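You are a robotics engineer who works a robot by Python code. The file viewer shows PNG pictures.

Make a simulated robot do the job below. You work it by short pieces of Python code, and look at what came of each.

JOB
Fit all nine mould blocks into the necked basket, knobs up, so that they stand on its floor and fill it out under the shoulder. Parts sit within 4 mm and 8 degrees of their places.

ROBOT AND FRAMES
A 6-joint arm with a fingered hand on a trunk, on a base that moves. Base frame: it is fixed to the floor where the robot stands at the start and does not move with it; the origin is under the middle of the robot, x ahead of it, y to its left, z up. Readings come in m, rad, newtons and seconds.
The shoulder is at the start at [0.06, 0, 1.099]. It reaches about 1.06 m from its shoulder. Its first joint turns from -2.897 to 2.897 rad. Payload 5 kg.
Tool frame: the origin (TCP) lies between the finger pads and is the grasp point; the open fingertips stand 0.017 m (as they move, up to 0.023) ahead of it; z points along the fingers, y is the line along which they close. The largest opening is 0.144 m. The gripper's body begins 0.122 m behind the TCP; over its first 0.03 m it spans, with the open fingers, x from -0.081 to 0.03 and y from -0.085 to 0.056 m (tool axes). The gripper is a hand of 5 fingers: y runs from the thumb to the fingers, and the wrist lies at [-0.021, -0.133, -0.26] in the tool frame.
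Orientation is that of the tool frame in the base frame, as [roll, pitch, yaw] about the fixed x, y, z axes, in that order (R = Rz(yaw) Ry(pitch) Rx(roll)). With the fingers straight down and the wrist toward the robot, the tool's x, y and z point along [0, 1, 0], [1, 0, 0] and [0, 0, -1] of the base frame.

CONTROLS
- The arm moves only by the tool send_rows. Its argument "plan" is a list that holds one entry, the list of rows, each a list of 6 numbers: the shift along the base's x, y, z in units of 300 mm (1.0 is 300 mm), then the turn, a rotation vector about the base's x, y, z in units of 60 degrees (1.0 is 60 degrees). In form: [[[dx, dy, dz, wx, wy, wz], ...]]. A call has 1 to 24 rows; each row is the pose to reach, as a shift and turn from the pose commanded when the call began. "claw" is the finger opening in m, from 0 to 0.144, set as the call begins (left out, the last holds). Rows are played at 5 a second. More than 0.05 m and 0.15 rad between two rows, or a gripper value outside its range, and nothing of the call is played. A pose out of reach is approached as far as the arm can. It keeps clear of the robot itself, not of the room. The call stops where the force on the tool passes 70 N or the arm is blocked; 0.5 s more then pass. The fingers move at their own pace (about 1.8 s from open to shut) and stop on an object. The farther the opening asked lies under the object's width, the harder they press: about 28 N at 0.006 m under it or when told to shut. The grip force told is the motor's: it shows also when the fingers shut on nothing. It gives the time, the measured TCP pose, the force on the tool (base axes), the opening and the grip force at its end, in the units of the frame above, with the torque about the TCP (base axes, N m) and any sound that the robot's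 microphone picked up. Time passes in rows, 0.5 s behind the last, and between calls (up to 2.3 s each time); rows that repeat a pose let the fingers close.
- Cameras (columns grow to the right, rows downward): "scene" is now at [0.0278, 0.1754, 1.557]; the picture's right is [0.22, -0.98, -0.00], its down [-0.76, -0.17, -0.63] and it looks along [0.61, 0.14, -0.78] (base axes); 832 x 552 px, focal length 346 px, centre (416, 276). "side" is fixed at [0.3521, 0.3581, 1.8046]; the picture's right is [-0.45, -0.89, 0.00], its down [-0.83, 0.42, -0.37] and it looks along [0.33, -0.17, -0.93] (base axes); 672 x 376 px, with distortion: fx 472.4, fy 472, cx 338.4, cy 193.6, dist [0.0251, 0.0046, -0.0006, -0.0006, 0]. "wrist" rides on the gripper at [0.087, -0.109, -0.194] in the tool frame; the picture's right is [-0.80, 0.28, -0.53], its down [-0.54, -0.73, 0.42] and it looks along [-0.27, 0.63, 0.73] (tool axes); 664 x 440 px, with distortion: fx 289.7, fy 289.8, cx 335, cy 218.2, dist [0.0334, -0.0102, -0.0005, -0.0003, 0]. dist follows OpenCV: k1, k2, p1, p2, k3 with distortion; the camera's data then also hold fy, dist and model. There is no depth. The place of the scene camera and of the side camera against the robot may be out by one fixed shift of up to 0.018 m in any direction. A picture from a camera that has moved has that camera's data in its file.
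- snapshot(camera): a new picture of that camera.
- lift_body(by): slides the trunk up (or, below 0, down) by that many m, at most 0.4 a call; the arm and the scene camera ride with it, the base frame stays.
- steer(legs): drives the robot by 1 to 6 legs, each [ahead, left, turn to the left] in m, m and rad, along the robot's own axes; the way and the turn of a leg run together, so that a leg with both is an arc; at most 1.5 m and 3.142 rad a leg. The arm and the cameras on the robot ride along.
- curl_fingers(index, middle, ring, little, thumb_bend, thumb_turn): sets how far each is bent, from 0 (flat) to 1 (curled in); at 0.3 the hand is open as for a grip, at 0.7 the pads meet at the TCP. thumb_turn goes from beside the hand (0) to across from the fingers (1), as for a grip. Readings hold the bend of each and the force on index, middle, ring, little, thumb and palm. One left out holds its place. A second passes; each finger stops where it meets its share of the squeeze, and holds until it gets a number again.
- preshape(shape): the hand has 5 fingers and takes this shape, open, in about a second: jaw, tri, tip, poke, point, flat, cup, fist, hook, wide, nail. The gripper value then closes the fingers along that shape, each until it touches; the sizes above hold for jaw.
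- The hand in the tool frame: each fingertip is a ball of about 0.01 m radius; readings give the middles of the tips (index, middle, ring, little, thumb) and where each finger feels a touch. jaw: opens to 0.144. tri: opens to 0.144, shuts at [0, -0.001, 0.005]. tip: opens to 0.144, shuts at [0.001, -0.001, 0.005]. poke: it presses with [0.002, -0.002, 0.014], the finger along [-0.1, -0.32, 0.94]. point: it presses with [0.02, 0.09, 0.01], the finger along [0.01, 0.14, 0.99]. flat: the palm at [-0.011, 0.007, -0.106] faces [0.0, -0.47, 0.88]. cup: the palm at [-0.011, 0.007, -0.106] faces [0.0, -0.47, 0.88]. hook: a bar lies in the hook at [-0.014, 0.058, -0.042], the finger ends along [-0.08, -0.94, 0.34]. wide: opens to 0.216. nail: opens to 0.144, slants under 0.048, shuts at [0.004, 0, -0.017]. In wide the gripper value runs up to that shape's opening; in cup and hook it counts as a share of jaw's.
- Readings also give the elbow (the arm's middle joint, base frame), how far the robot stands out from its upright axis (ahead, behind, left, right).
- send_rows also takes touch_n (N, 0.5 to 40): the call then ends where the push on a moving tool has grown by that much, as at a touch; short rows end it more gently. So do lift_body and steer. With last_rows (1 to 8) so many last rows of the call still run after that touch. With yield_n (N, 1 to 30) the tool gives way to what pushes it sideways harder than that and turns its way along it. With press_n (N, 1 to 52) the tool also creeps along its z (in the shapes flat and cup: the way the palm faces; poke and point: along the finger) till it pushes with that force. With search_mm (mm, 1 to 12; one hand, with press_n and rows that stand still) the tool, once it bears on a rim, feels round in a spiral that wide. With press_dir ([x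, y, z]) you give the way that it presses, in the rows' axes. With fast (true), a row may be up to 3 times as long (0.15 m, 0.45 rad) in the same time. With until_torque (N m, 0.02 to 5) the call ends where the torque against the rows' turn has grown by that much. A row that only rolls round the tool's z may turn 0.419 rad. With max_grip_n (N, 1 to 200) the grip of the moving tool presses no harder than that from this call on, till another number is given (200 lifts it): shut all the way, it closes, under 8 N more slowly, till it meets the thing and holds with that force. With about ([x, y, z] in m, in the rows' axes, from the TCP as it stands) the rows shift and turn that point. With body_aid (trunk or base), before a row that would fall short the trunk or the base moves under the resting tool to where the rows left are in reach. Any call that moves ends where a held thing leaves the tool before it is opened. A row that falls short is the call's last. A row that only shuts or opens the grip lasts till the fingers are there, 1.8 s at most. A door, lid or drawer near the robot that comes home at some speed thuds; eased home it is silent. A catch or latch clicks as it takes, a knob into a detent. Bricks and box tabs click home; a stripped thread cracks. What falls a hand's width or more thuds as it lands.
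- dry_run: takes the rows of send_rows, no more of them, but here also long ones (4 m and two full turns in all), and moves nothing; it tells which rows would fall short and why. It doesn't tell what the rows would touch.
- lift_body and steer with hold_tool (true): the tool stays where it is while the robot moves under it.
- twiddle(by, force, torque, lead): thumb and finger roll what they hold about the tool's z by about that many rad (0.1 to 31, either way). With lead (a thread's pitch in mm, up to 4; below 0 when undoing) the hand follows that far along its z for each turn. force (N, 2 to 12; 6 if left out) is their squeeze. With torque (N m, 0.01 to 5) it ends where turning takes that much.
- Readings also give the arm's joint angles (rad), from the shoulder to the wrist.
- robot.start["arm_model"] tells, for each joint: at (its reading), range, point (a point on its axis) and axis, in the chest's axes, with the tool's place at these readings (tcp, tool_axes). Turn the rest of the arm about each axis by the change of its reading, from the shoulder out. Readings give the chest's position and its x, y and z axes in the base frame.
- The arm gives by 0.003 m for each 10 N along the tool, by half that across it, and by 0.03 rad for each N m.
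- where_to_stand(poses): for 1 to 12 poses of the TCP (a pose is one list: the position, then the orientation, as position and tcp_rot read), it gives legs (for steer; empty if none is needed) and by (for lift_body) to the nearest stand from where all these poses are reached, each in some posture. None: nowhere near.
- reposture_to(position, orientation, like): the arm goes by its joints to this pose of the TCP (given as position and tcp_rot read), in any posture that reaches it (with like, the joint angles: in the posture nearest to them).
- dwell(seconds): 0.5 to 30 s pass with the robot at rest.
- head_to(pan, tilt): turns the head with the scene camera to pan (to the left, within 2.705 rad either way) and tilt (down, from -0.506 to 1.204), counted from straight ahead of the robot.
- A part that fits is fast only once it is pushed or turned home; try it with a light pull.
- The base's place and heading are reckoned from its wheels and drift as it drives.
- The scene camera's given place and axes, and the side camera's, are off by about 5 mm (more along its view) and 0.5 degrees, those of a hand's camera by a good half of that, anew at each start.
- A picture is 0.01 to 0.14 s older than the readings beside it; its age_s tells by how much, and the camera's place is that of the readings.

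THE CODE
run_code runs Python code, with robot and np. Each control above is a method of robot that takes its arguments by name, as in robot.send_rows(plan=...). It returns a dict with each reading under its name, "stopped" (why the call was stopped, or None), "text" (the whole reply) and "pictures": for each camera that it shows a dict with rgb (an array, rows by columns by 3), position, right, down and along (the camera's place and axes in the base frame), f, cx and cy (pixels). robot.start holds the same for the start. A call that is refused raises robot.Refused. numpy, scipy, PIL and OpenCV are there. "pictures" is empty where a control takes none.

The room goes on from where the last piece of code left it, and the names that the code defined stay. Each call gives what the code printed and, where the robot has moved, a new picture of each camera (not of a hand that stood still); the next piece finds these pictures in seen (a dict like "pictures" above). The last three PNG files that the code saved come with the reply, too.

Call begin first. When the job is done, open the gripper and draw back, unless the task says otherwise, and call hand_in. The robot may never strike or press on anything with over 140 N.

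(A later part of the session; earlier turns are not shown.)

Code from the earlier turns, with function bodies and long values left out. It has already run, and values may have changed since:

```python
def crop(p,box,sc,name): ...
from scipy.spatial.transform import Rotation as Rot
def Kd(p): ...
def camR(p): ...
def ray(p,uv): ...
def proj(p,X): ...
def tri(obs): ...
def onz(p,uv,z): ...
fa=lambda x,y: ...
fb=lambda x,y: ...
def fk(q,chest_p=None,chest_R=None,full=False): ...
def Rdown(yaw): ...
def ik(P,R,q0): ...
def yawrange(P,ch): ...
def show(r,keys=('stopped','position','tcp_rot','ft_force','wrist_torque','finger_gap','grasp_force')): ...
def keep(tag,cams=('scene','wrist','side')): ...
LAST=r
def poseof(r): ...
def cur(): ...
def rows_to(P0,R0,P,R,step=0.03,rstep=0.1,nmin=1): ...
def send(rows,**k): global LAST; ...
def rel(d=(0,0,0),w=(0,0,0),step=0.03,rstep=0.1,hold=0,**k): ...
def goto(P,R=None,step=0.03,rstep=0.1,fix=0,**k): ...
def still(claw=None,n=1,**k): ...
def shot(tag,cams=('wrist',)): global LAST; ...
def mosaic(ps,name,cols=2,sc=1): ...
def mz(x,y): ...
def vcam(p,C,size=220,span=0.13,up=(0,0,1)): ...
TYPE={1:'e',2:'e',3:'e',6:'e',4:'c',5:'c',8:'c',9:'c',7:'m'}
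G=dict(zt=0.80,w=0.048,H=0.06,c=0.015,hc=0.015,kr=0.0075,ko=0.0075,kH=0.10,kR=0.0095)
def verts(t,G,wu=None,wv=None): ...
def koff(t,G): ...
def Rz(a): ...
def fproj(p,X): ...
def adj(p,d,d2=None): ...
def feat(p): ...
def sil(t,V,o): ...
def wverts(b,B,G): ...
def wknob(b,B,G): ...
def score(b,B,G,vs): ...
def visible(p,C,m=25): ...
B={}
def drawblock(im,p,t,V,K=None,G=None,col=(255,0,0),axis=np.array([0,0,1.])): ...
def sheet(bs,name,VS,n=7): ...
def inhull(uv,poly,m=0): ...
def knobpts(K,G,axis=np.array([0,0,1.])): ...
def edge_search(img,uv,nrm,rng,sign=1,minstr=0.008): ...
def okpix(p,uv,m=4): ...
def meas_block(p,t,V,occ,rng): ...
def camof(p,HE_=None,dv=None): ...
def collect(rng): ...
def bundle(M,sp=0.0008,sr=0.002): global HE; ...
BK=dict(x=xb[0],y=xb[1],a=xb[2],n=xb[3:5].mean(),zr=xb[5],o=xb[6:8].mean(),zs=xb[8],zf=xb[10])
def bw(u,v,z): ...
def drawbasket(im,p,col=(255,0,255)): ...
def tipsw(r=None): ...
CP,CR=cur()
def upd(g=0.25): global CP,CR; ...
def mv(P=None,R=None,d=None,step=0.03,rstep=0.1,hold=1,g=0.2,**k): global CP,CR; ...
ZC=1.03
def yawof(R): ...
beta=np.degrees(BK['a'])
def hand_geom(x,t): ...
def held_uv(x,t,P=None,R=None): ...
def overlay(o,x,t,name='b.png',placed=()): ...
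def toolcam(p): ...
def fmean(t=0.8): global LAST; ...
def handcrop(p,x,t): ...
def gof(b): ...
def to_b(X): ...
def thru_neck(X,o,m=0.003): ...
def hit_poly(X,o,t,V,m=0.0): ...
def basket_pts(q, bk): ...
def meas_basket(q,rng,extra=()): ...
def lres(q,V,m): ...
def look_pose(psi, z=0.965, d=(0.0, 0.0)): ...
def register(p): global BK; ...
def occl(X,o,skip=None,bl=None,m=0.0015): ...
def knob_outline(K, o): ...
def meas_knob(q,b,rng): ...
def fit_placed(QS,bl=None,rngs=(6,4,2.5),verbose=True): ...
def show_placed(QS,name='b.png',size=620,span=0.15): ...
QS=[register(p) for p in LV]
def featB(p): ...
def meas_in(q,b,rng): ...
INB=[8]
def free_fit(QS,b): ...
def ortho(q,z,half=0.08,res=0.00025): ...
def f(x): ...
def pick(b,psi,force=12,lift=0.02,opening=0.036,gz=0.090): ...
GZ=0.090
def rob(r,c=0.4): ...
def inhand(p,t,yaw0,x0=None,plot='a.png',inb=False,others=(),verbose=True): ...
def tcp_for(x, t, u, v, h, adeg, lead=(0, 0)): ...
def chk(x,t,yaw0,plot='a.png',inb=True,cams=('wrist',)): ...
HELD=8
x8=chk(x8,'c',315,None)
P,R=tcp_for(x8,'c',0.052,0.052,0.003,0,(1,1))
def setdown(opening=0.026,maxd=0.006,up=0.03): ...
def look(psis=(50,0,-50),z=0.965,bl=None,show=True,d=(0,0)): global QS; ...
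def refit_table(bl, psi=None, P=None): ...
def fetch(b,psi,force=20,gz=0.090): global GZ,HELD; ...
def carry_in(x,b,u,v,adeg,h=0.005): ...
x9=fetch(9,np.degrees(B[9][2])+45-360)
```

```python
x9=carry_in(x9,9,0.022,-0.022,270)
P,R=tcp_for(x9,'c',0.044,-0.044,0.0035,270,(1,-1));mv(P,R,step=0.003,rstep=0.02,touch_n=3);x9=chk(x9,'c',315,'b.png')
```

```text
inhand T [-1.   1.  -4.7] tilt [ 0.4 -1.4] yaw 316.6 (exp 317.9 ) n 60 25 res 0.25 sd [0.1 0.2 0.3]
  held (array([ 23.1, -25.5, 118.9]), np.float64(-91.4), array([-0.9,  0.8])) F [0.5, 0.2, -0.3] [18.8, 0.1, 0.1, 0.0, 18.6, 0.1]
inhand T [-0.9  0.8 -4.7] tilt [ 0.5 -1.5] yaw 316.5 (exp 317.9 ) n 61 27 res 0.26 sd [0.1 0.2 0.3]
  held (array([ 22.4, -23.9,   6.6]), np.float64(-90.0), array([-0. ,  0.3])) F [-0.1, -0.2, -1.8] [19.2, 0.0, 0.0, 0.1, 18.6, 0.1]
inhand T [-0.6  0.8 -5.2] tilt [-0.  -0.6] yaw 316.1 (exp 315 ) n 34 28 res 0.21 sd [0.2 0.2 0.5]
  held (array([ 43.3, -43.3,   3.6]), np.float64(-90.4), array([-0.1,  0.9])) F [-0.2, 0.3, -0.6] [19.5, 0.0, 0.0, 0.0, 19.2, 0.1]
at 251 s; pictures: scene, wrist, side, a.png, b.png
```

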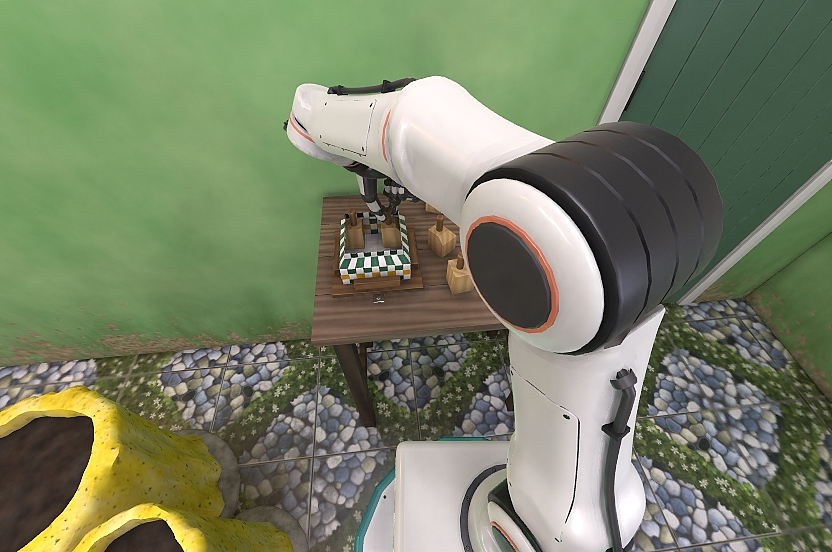

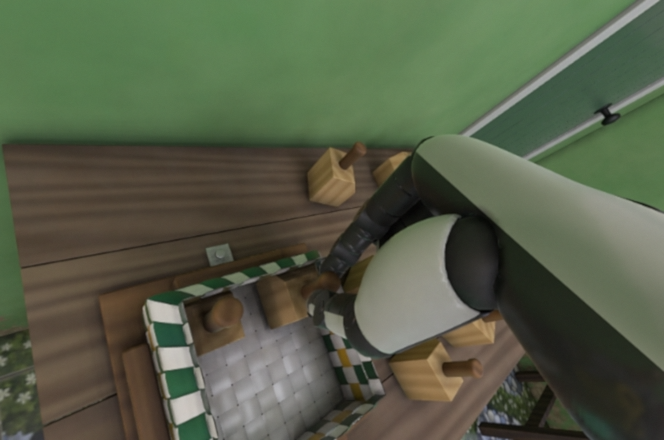

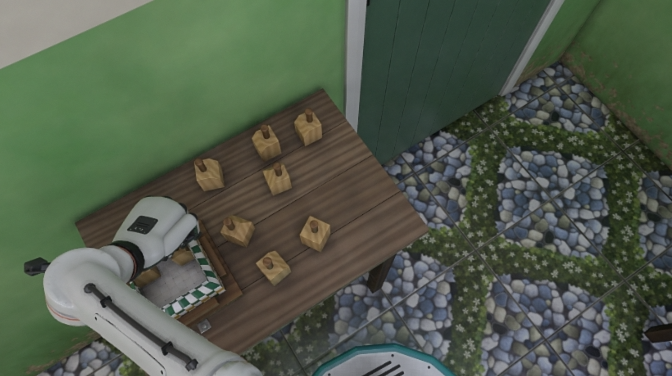

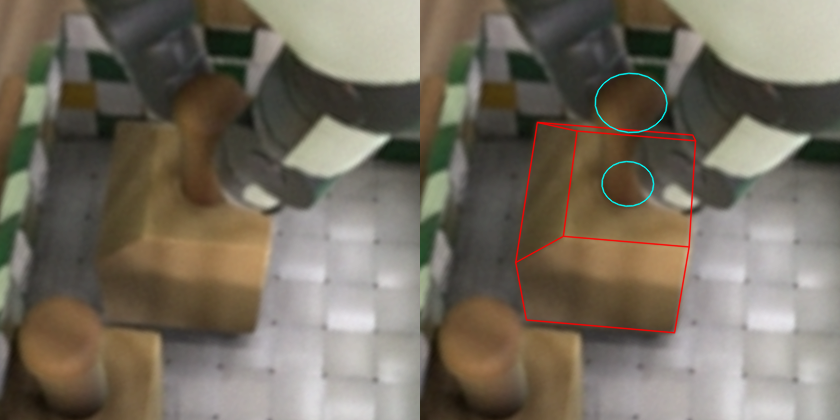

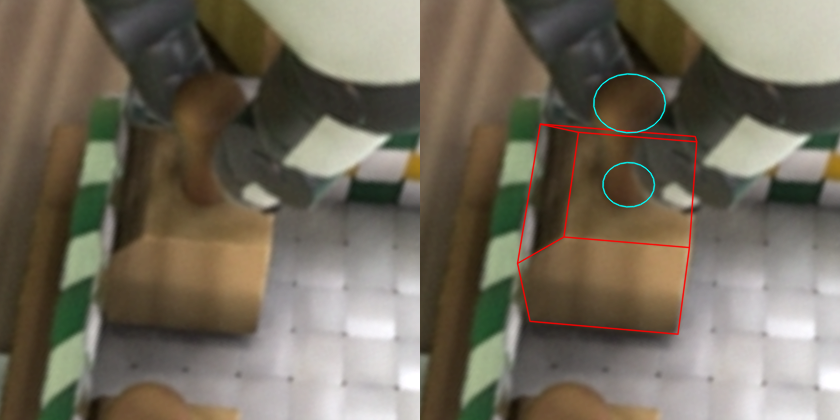

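```python
P,R=tcp_for(x9,'c',0.0505,-0.0505,0.003,270,(1,-1));mv(P,R,step=0.002,rstep=0.02,touch_n=3);xb_=chk(x9,'c',315,None)
P,R=tcp_for(x9,'c',0.052,-0.052,0.0025,270,(1,-1));mv(P,R,step=0.001,rstep=0.02,touch_n=3);xb_=chk(x9,'c',315)
```

```text
inhand T [-0.5  0.5 -5. ] tilt [0.4 0.2] yaw 316.8 (exp 315 ) n 31 28 res 0.23 sd [0.2 0.2 0.6]
  held (array([ 50.2, -49.3,   2.8]), np.float64(-89.2), array([-0.6,  0.1])) F [0.1, 0.5, -1.0] [19.5, 0.0, 0.0, 0.1, 19.0, 0.1]
inhand T [-0.5  0.2 -4.6] tilt [0.8 1.4] yaw 316.8 (exp 315 ) n 31 28 res 0.27 sd [0.2 0.2 0.6]
  held (array([ 49.1, -48.3,   3. ]), np.float64(-89.2), array([-0., -1.])) F [-0.2, 0.2, -0.8] [19.2, 0.1, 0.0, 0.0, 18.9, 0.0]
at 254 s; pictures: scene, wrist, side, a.png
```

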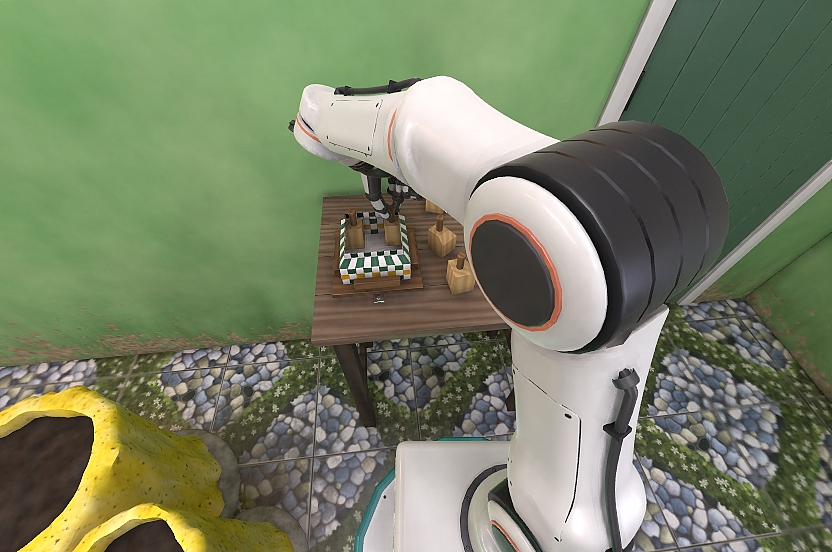

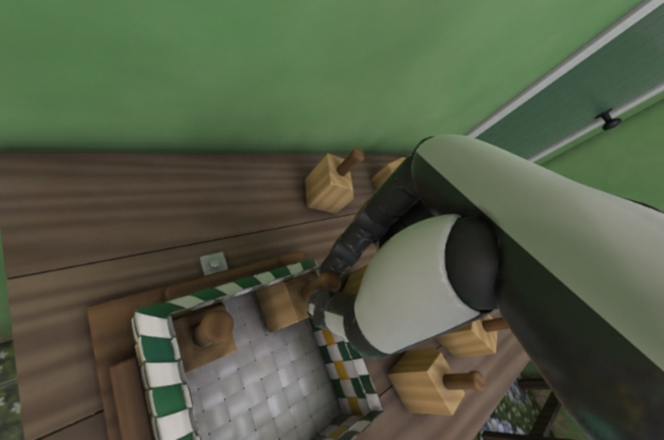

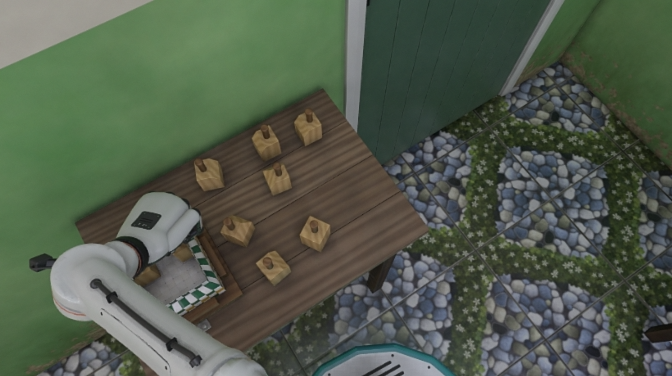

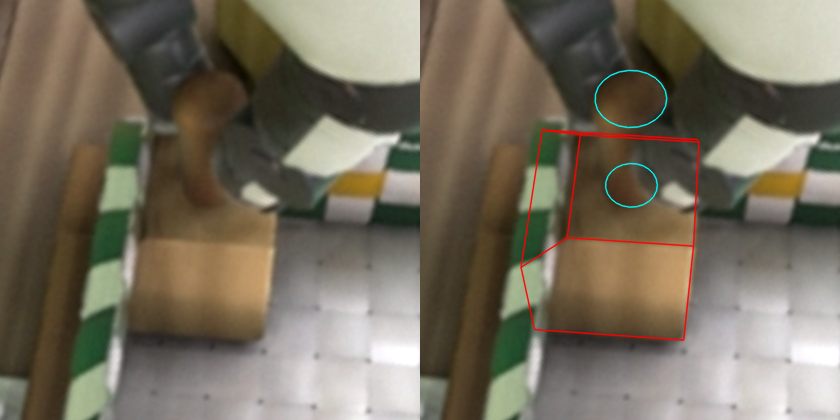

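```python
setdown()
INB.append(9);B[9]=np.r_[bw(0.0495,-0.0495,0)[:2],BK['a']+np.radians(270)]
look((-50,0,50))
x5=fetch(5,np.degrees(B[5][2])+45-180)
```

```text
STOP stopped in row 8: the force on the tool changed by as much as was asked; the commanded pose now lies on the row's line, as far along as the tool got
down 0.0023 [0.747, 0.5315, 0.9149] [0.5, -0.7, 0.2]
open 0.0263 [1.2, 0.3, -0.2] [0.0, 0.0, 0.0, 0.0, 0.0, 0.1]
8 c uv [49.6 49.3] yaw -0.5 n 69 65 res 0.42
9 c uv [ 49.9 -48.7] yaw 268.9 n 76 80 res 0.66
grip [0.7346, 0.425, 0.9021] 0.0141 19.8 [0.0019 0.0139 0.0043] [ 0.0003 -0.0185  0.004 ] [0.0, 0.3, -0.1]
lifted 0.0139 19.9 [0.0019 0.0139 0.0043] [ 0.0003 -0.0185  0.004 ] [0.4, -0.3, -0.8]
inhand T [ 0.2  0.6 -4.2] tilt [ 0.7 -2.8] yaw 137.9 (exp 135.0 ) n 67 19 res 0.17 sd [0.2 0.2 0.3]
at 279 s; pictures: scene, wrist, side, b.png, c.png
```

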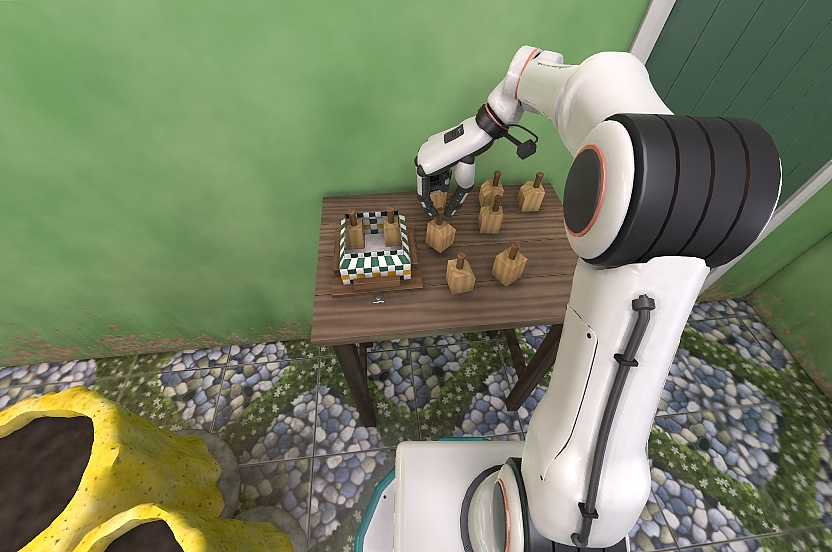

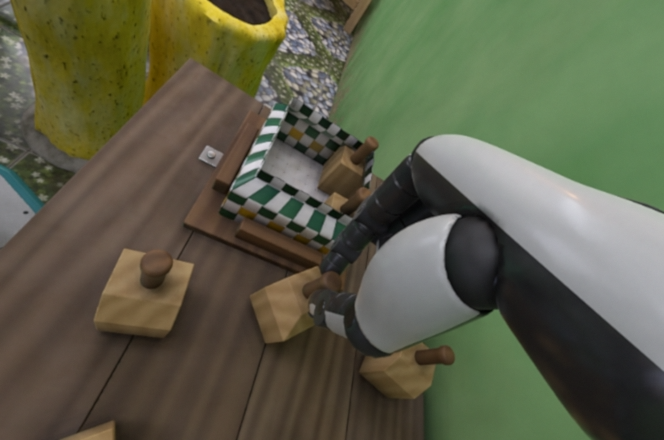

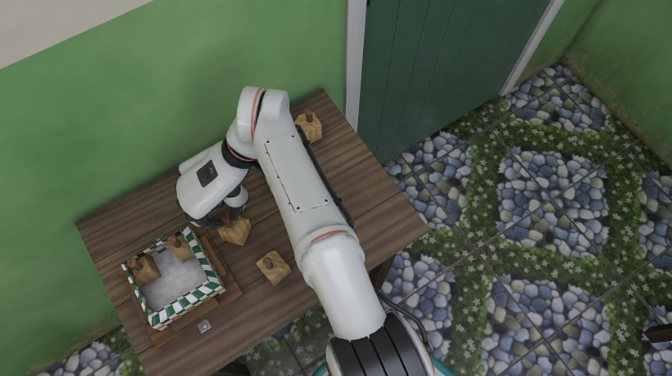

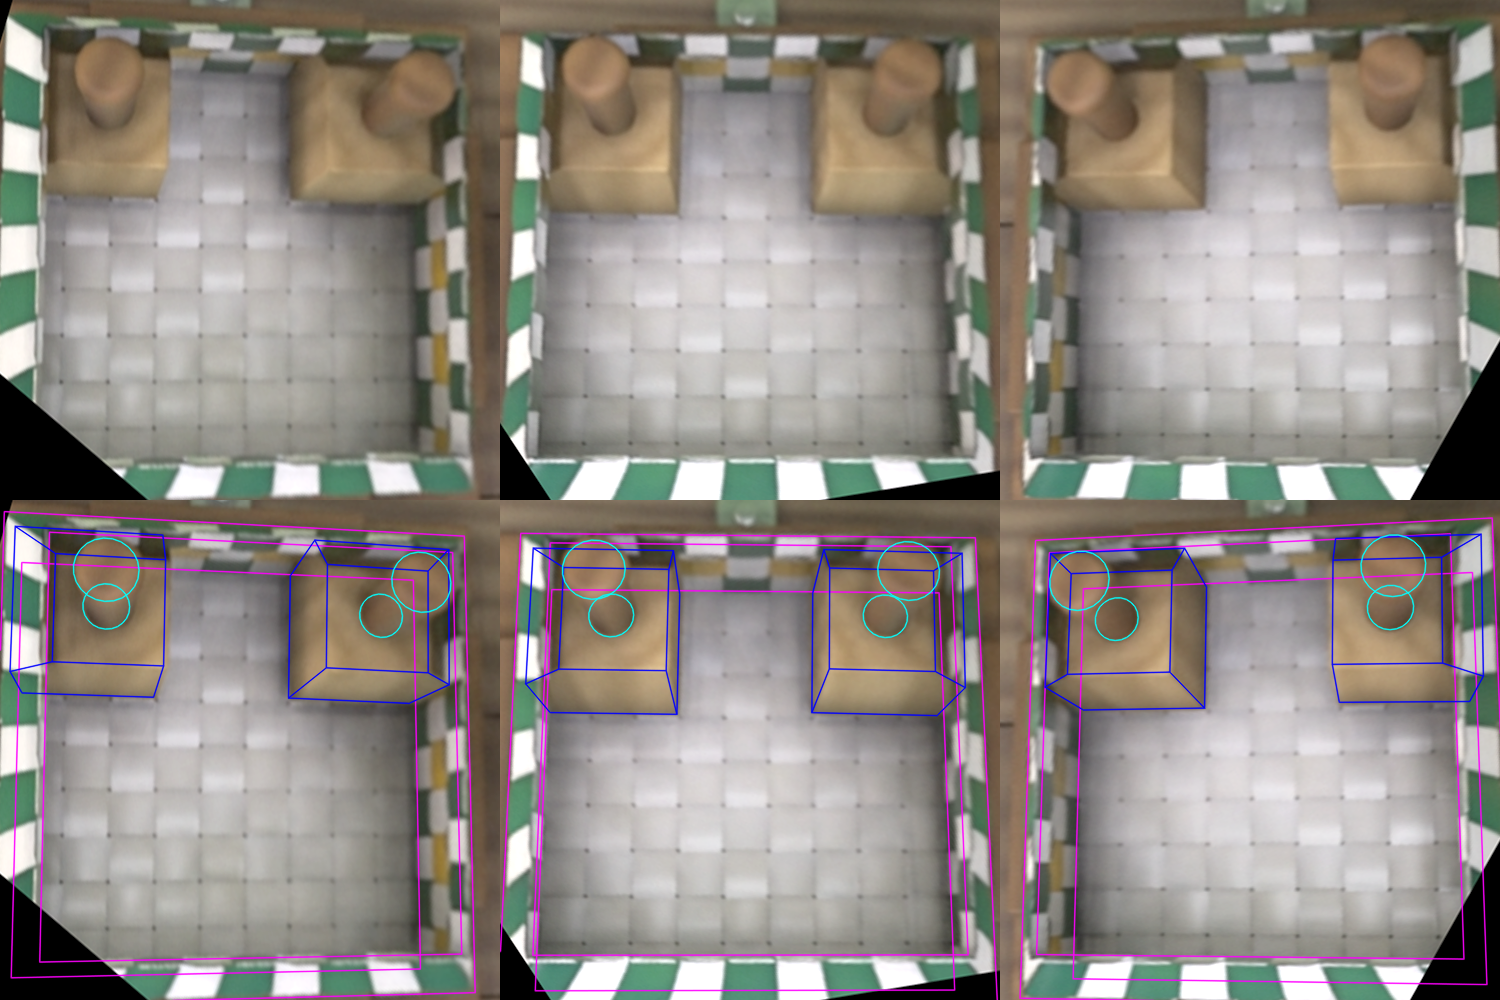

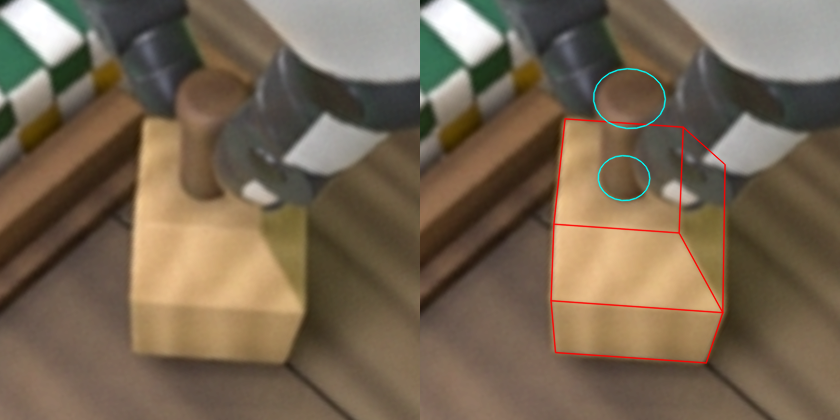

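```python
x5=carry_in(x5,5,-0.022,-0.022,180)
P,R=tcp_for(x5,'c',-0.044,-0.044,0.0035,180,(-1,-1));mv(P,R,step=0.003,rstep=0.02,touch_n=3);x5b=chk(x5,'c',135,'b.png');print(LAST.get('touch'))
```

```text
inhand T [ 0.4  0.7 -4.3] tilt [ 1.  -3.3] yaw 137.0 (exp 137.9 ) n 55 27 res 0.14 sd [0.2 0.2 0.3]
  held (array([-21.4, -19.1, 120.4]), np.float64(178.9), array([-0.5, -0.6])) F [-0.2, 0.3, -0.8] [17.8, 0.0, 0.0, 0.0, 18.0, 0.0]
inhand T [ 0.9  0.9 -4.4] tilt [ 1.4 -2. ] yaw 132.9 (exp 137.9 ) n 33 25 res 0.16 sd [1.  0.9 0.4]
  held (array([-24.4, -22.2,   7.8]), np.float64(175.8), array([1.6, 0.7])) F [0.3, -0.1, -0.9] [18.0, 0.0, 0.1, 0.1, 18.4, 0.0]
inhand T [ 0.7  0.7 -4.5] tilt [ 0.9 -1.4] yaw 134.2 (exp 135 ) n 11 26 res 0.19 sd [1.5 1.5 0.9]
  held (array([-43.8, -45. ,   1.9]), np.float64(-178.8), array([1.2, 1.4])) F [-0.3, 0.0, -1.2] [17.9, 0.0, 0.1, 0.1, 18.2, 0.1]
[[0.0005, 0.0083, 0.003], None, None, None, [0.001, -0.0093, 0.0024]]
at 293 s; pictures: scene, wrist, side, a.png, b.png
```

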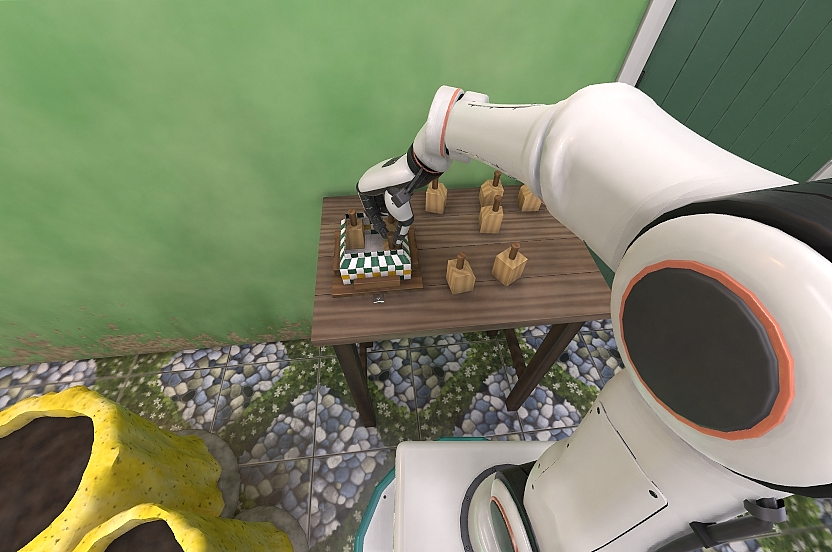

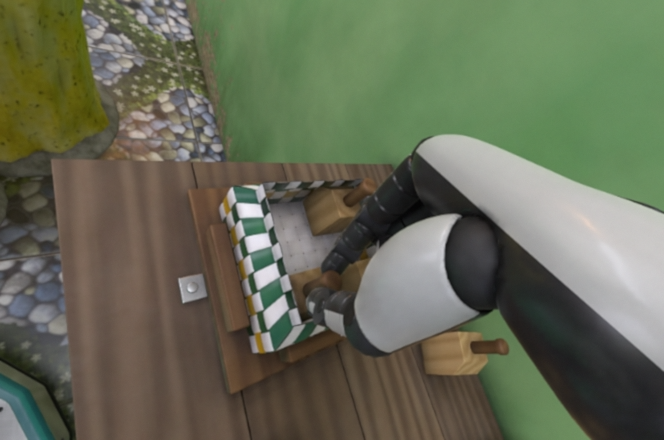

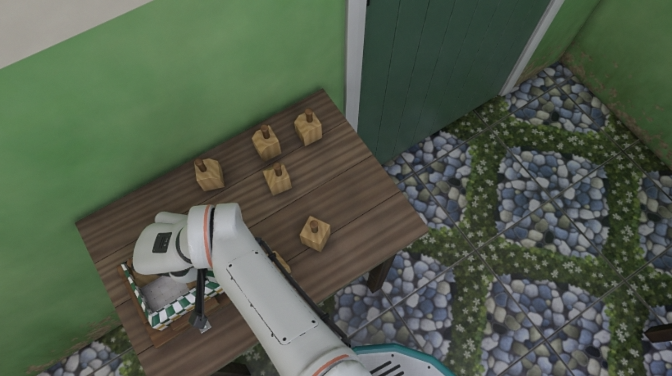

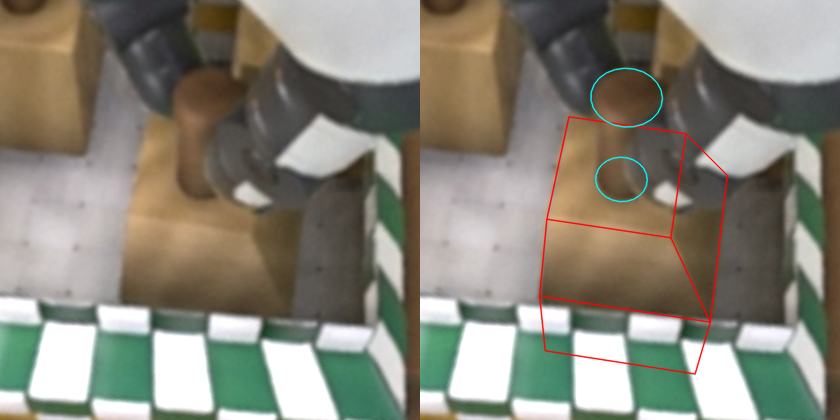

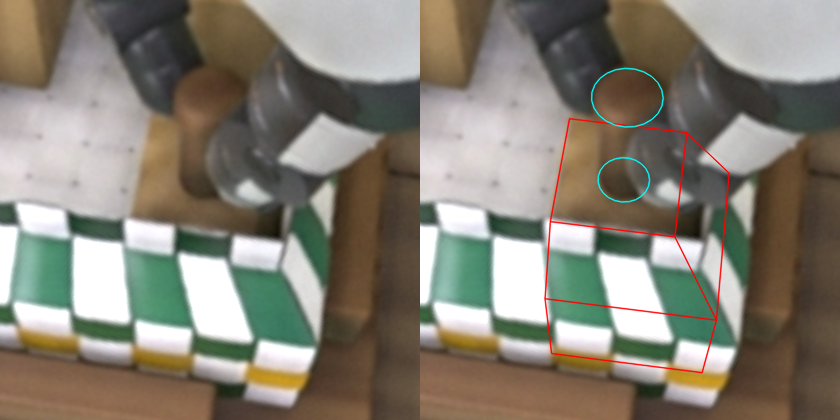

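```python
x5=(x5*2+x5b)/3
P,R=tcp_for(x5,'c',-0.049,-0.049,0.003,180,(-1,-1));mv(P,R,step=0.0015,rstep=0.02,touch_n=3);xb_=chk(x5,'c',135,None);print(LAST.get('touch'))
P,R=tcp_for(x5,'c',-0.0515,-0.0515,0.0025,180,(-1,-1));mv(P,R,step=0.001,rstep=0.02,touch_n=3);xb_=chk(x5,'c',135);print(LAST.get('touch'))
```

```text
inhand T [ 0.5  0.8 -4.7] tilt [9.5 6.4] yaw 137.1 (exp 135 ) n 7 29 res 0.23 sd [1.  1.  1.4]
  held (array([-66.5, -50.5,   7.6]), np.float64(-176.7), array([12.5,  1.3])) F [0.9, 0.0, -1.5] [17.8, 0.1, 0.0, 0.1, 18.0, 0.0]
[[0.0012, 0.0082, 0.0038], None, None, None, [0.0009, -0.009, 0.0024]]
inhand T [ 0.8  0.7 -4.5] tilt [5.9 1.5] yaw 134.8 (exp 135 ) n 7 29 res 0.19 sd [0.9 0.9 1.5]
  held (array([-59.5, -49.5,   4.4]), np.float64(-178.9), array([ 6.6, -0. ])) F [0.9, 0.2, -1.3] [17.9, 0.0, 0.0, 0.0, 17.5, 0.0]
[[0.0013, 0.0074, 0.004], None, None, None, [-0.0003, -0.0092, 0.003]]
at 296 s; pictures: scene, wrist, side, a.png
```

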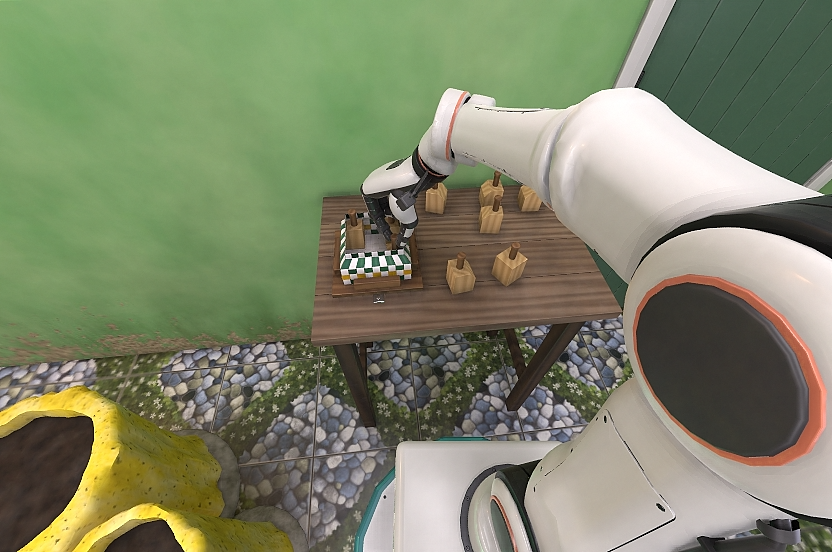

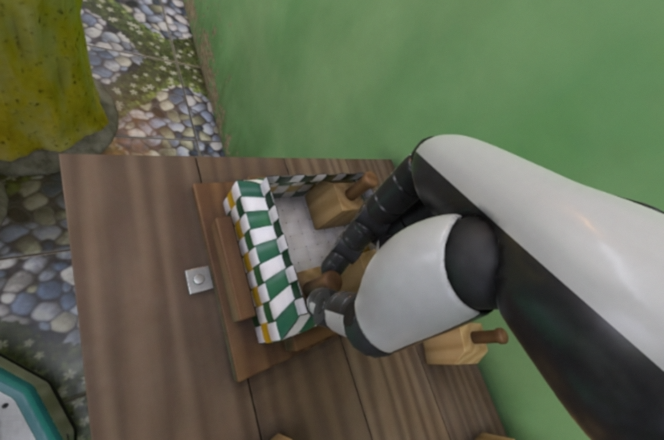

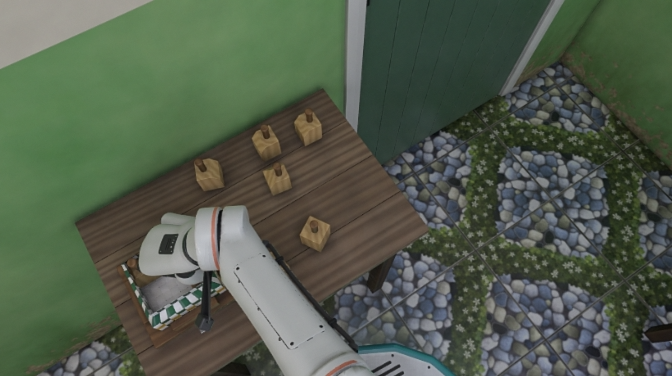

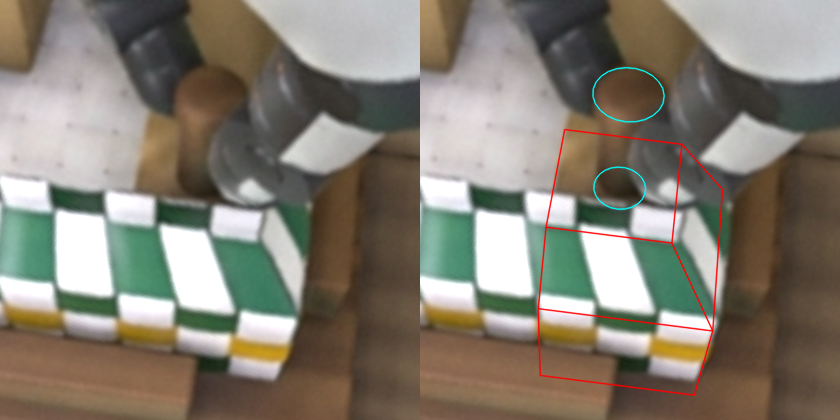

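```python
setdown();print(LAST['finger forces'])
INB.append(5);B[5]=np.r_[bw(-0.0495,-0.0495,0)[:2],BK['a']+np.radians(180)]
def look_pose(psi,z=0.965,d=(0.0,0.0)):
    return bw(0,0,z)+Rz(np.radians(psi))@[0.062+d[0],-0.075+d[1],0],psi
look((70,5,-70),z=0.985)
```

```text
STOP stopped in row 5: the force on the tool changed by as much as was asked; the commanded pose now lies on the row's line, as far along as the tool got
down -0.0003 [0.659, 0.5233, 0.9169] [1.0, 0.8, 1.3]
open 0.0268 [-0.3, 0.2, -0.5] [0.0, 0.1, 0.0, 0.0, 0.1, 0.1]
[0.0, 0.0, 0.0, 0.0, 0.1, 0.0]
8 c uv [49.2 49.2] yaw -0.4 n 66 52 res 0.34
9 c uv [ 49.7 -48.7] yaw 269.0 n 75 71 res 0.55
5 c uv [-48.9 -50. ] yaw 179.8 n 88 63 res 0.48
at 314 s; pictures: scene, wrist, side, b.png
```

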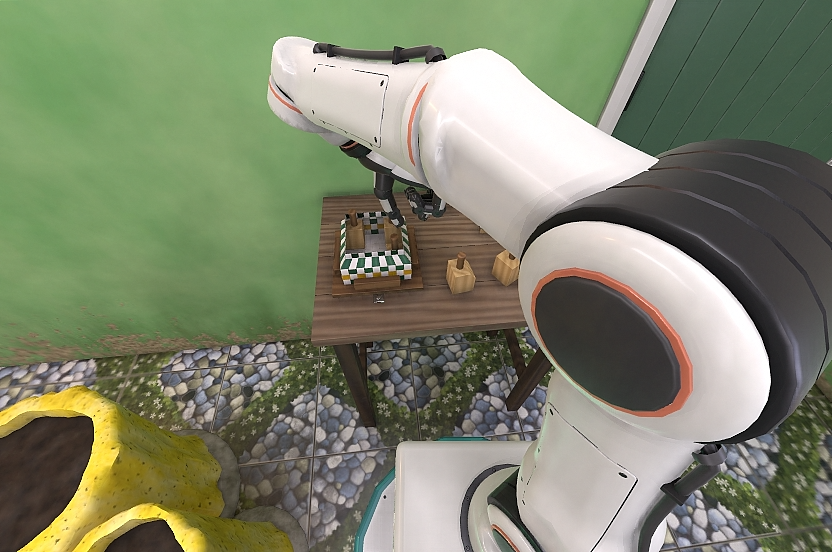

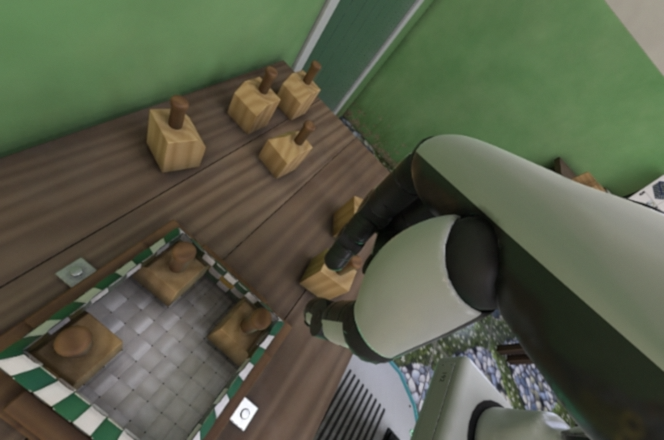

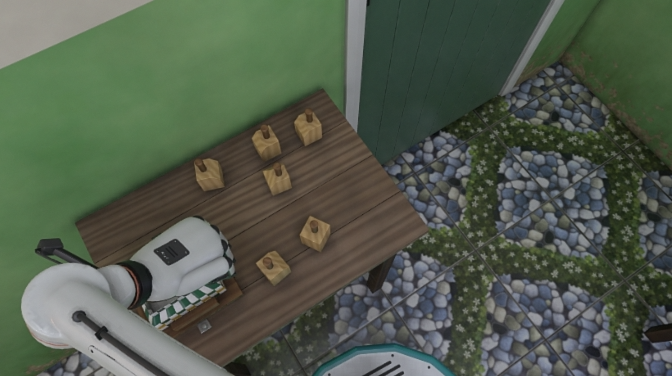

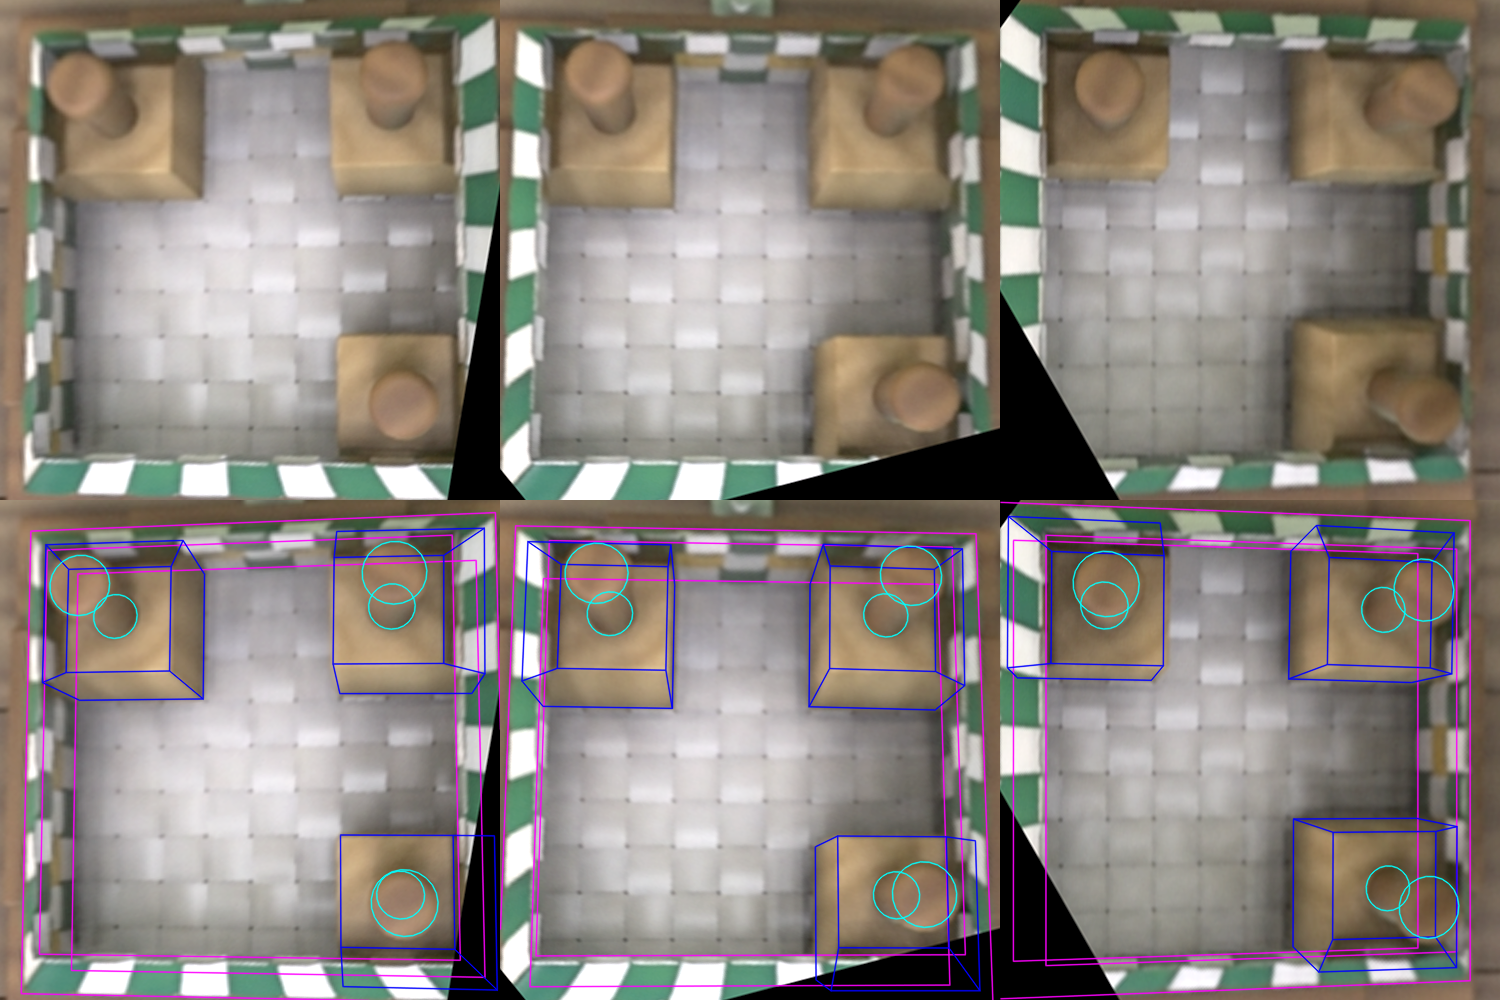

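```python
x4=fetch(4,np.degrees(B[4][2])-45)
for i in range(2):
    robot.dwell(seconds=3);x4=inhand(shot('hand')['wrist'],'c',45,x4,plot='c.png')
```

```text
grip [0.8038, 0.2832, 0.9029] 0.0122 19.4 [0.0014 0.0142 0.0054] [ 0.     -0.0153  0.0034] [-0.2, 0.1, 0.4]
lifted 0.0122 20.3 [0.0014 0.0142 0.0054] [ 0.     -0.0153  0.0034] [-0.1, 0.6, -0.4]
inhand T [ 1.3  0.5 -3.4] tilt [-4.   3.3] yaw 46.7 (exp 45.0 ) n 59 26 res 0.24 sd [0.1 0.2 0.3]
inhand T [ 1.5  0.5 -3.4] tilt [-4.   3.4] yaw 46.8 (exp 45 ) n 60 26 res 0.24 sd [0.2 0.2 0.3]
inhand T [ 1.4  0.5 -3.4] tilt [-4.   3.4] yaw 46.8 (exp 45 ) n 60 26 res 0.23 sd [0.1 0.2 0.3]
at 331 s; pictures: scene, wrist, side, c.png
```

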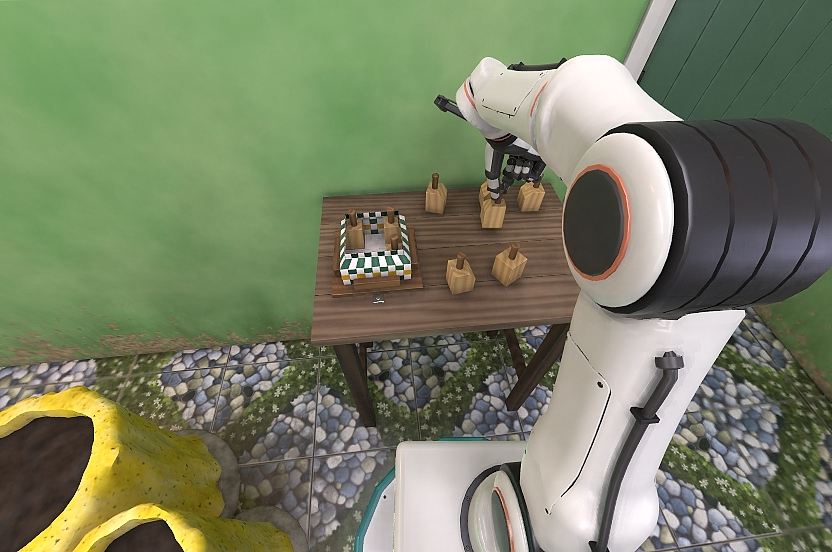

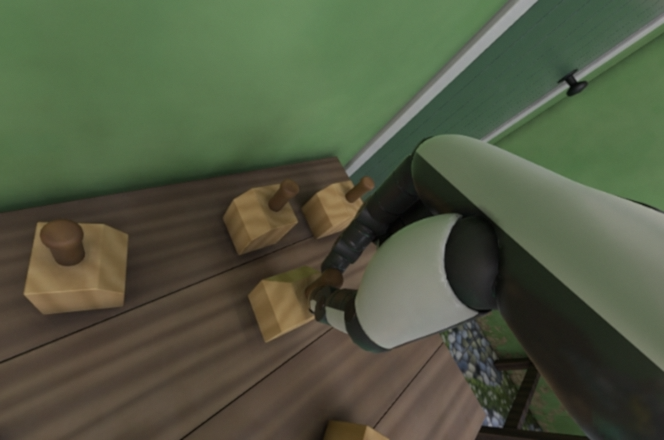

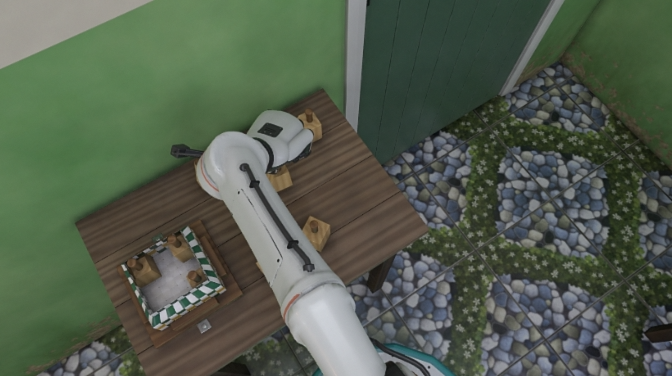

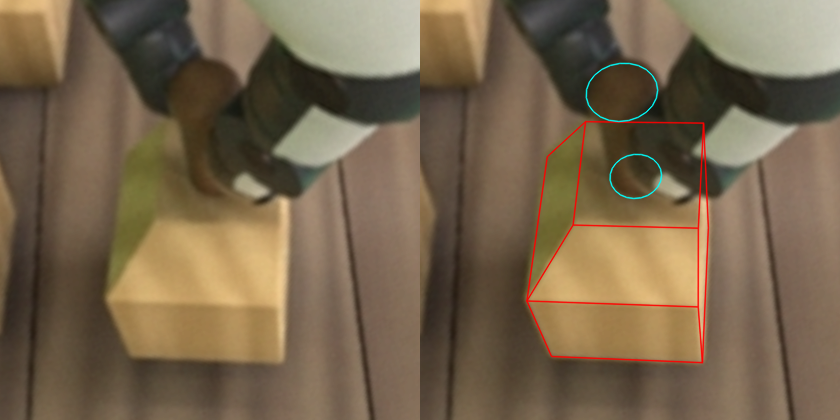

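```python
mv((CP[0],CP[1],0.94),step=0.01)
mv((0.755,0.36,0.945),beta+45-1.5,step=0.015,rstep=0.08)
x4=inhand(shot('hand')['wrist'],'c',45,x4,plot=None)
Rb,cb=hand_geom(x4,'c');Q=Rz(BK['a']+np.pi/2)@Rb.T
mv(np.array([0.75,0.365,G['zt']+0.005])-Q@cb,Q@Rdown(0),step=0.005,rstep=0.03,touch_n=3)
x4=inhand(shot('hand')['wrist'],'c',45,x4,plot=None)
setdown(0.034,0.008,0.05)
B[4]=np.array([0.75,0.365,BK['a']+np.pi/2])
qs=[]
for P,ps in(((0.77,0.34,0.97),40),((0.75,0.33,0.97),-39)):
    mv(P,ps);qs.append(camof(shot('tab')['wrist'],None,np.zeros(6)))
def fit_table(qs,bl,name='a.png'):
    fit_placed(qs,bl,rngs=(8,5,2.5),verbose=False);T=[]
    for b in bl:
        print('table',b,B[b][:2],np.degrees(B[b][2]).round(1))
        for q in qs:
            v=vcam(q,np.r_[B[b][:2],0.855],300,0.125);im=np.clip(v['rgb']*1.4,0,255).astype(np.uint8);drawblock(im,v,TYPE[b],wverts(b,B,G),wknob(b,B,G),G);T.append(im)
    mosaic(T,name,min(len(T),4))
fit_table(qs,[4])
```

```text
inhand T [ 1.4  0.  -3.8] tilt [-3.3  2.6] yaw 48.1 (exp 45 ) n 67 23 res 0.32 sd [0.2 0.2 0.3]
inhand T [ 2.1  0.4 -3.6] tilt [-3.4  4.3] yaw 49.9 (exp 45 ) n 71 26 res 0.28 sd [0.1 0.2 0.3]
down 0.008 [0.7552, 0.358, 0.8984] [-0.8, -0.9, 0.0]
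open 0.0367 [0.8, -0.8, -0.7] [0.1, 0.1, 0.1, 0.1, 0.0, 0.1]
table 4 [0.7462 0.363 ] 97.4
at 353 s; pictures: scene, wrist, side, a.png
```

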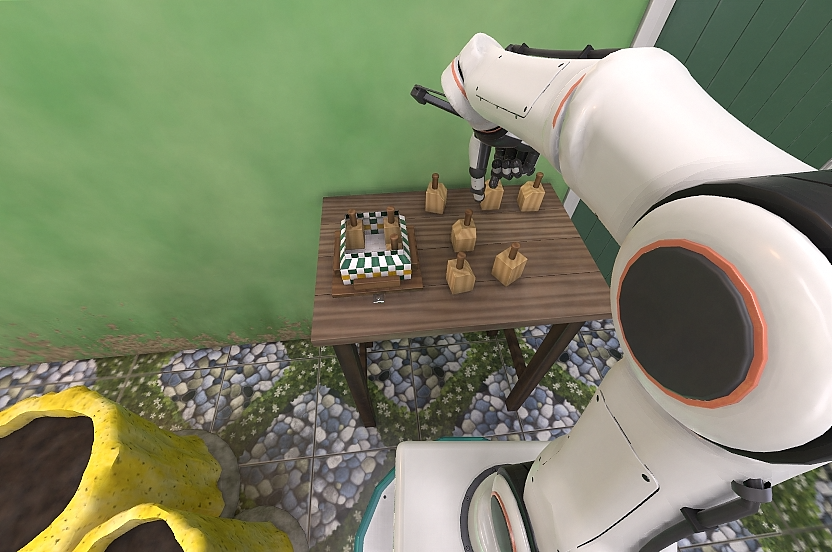

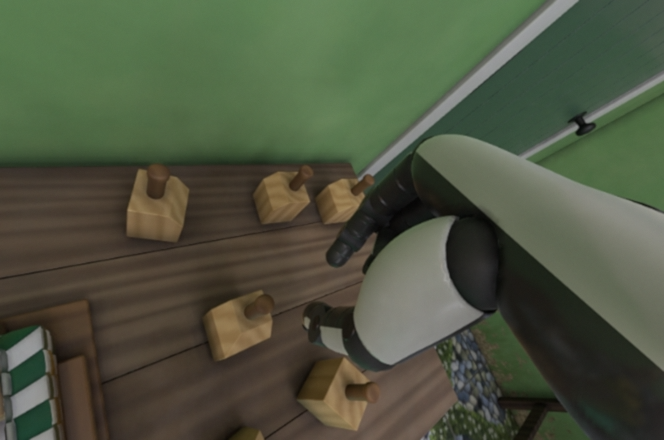

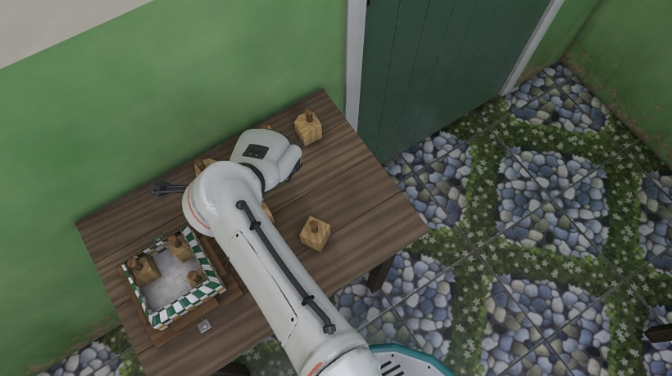

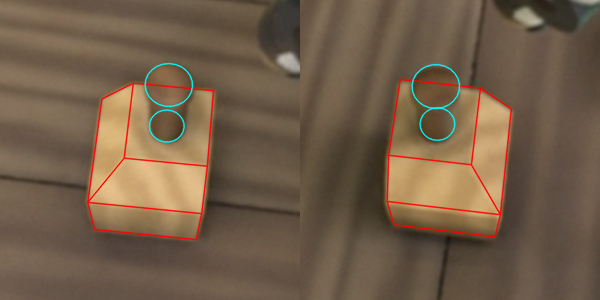

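```python
x4=fetch(4,np.degrees(B[4][2])+45-180)
x4=carry_in(x4,4,-0.018,0.018,90)
```

```text
grip [0.753, 0.3569, 0.9032] 0.0098 20.0 [0.0007 0.0125 0.0052] [ 0.     -0.0184  0.0042] [0.4, -0.1, -0.4]
lifted 0.0094 19.6 [0.0007 0.0125 0.0052] [ 0.     -0.0184  0.0042] [0.0, -1.4, -0.8]
inhand T [-0.3  1.5 -5. ] tilt [-0.8 -0.8] yaw 133.2 (exp 135.0 ) n 58 27 res 0.18 sd [0.2 0.2 0.3]
inhand T [ 0.1  1.6 -5.2] tilt [-0.7 -1. ] yaw 133.4 (exp 133.2 ) n 38 29 res 0.21 sd [0.2 0.2 0.4]
  held (array([-16.9,  19.2, 118.8]), np.float64(90.3), array([-0.3,  0.1])) F [-1.3, 0.3, -0.6] [18.5, 0.0, 0.0, 0.0, 18.0, 0.0]
inhand T [ 0.5  1.4 -4.6] tilt [0.7 0.7] yaw 133.4 (exp 133.2 ) n 36 29 res 0.23 sd [0.6 0.6 0.4]
  held (array([-19.2,  20.9,   7.2]), np.float64(90.3), array([ 0.5, -2.1])) F [-0.2, 0.9, 0.2] [19.1, 0.0, 0.0, 0.0, 18.2, 0.0]
at 373 s; pictures: scene, wrist, side, c.png, a.png
```

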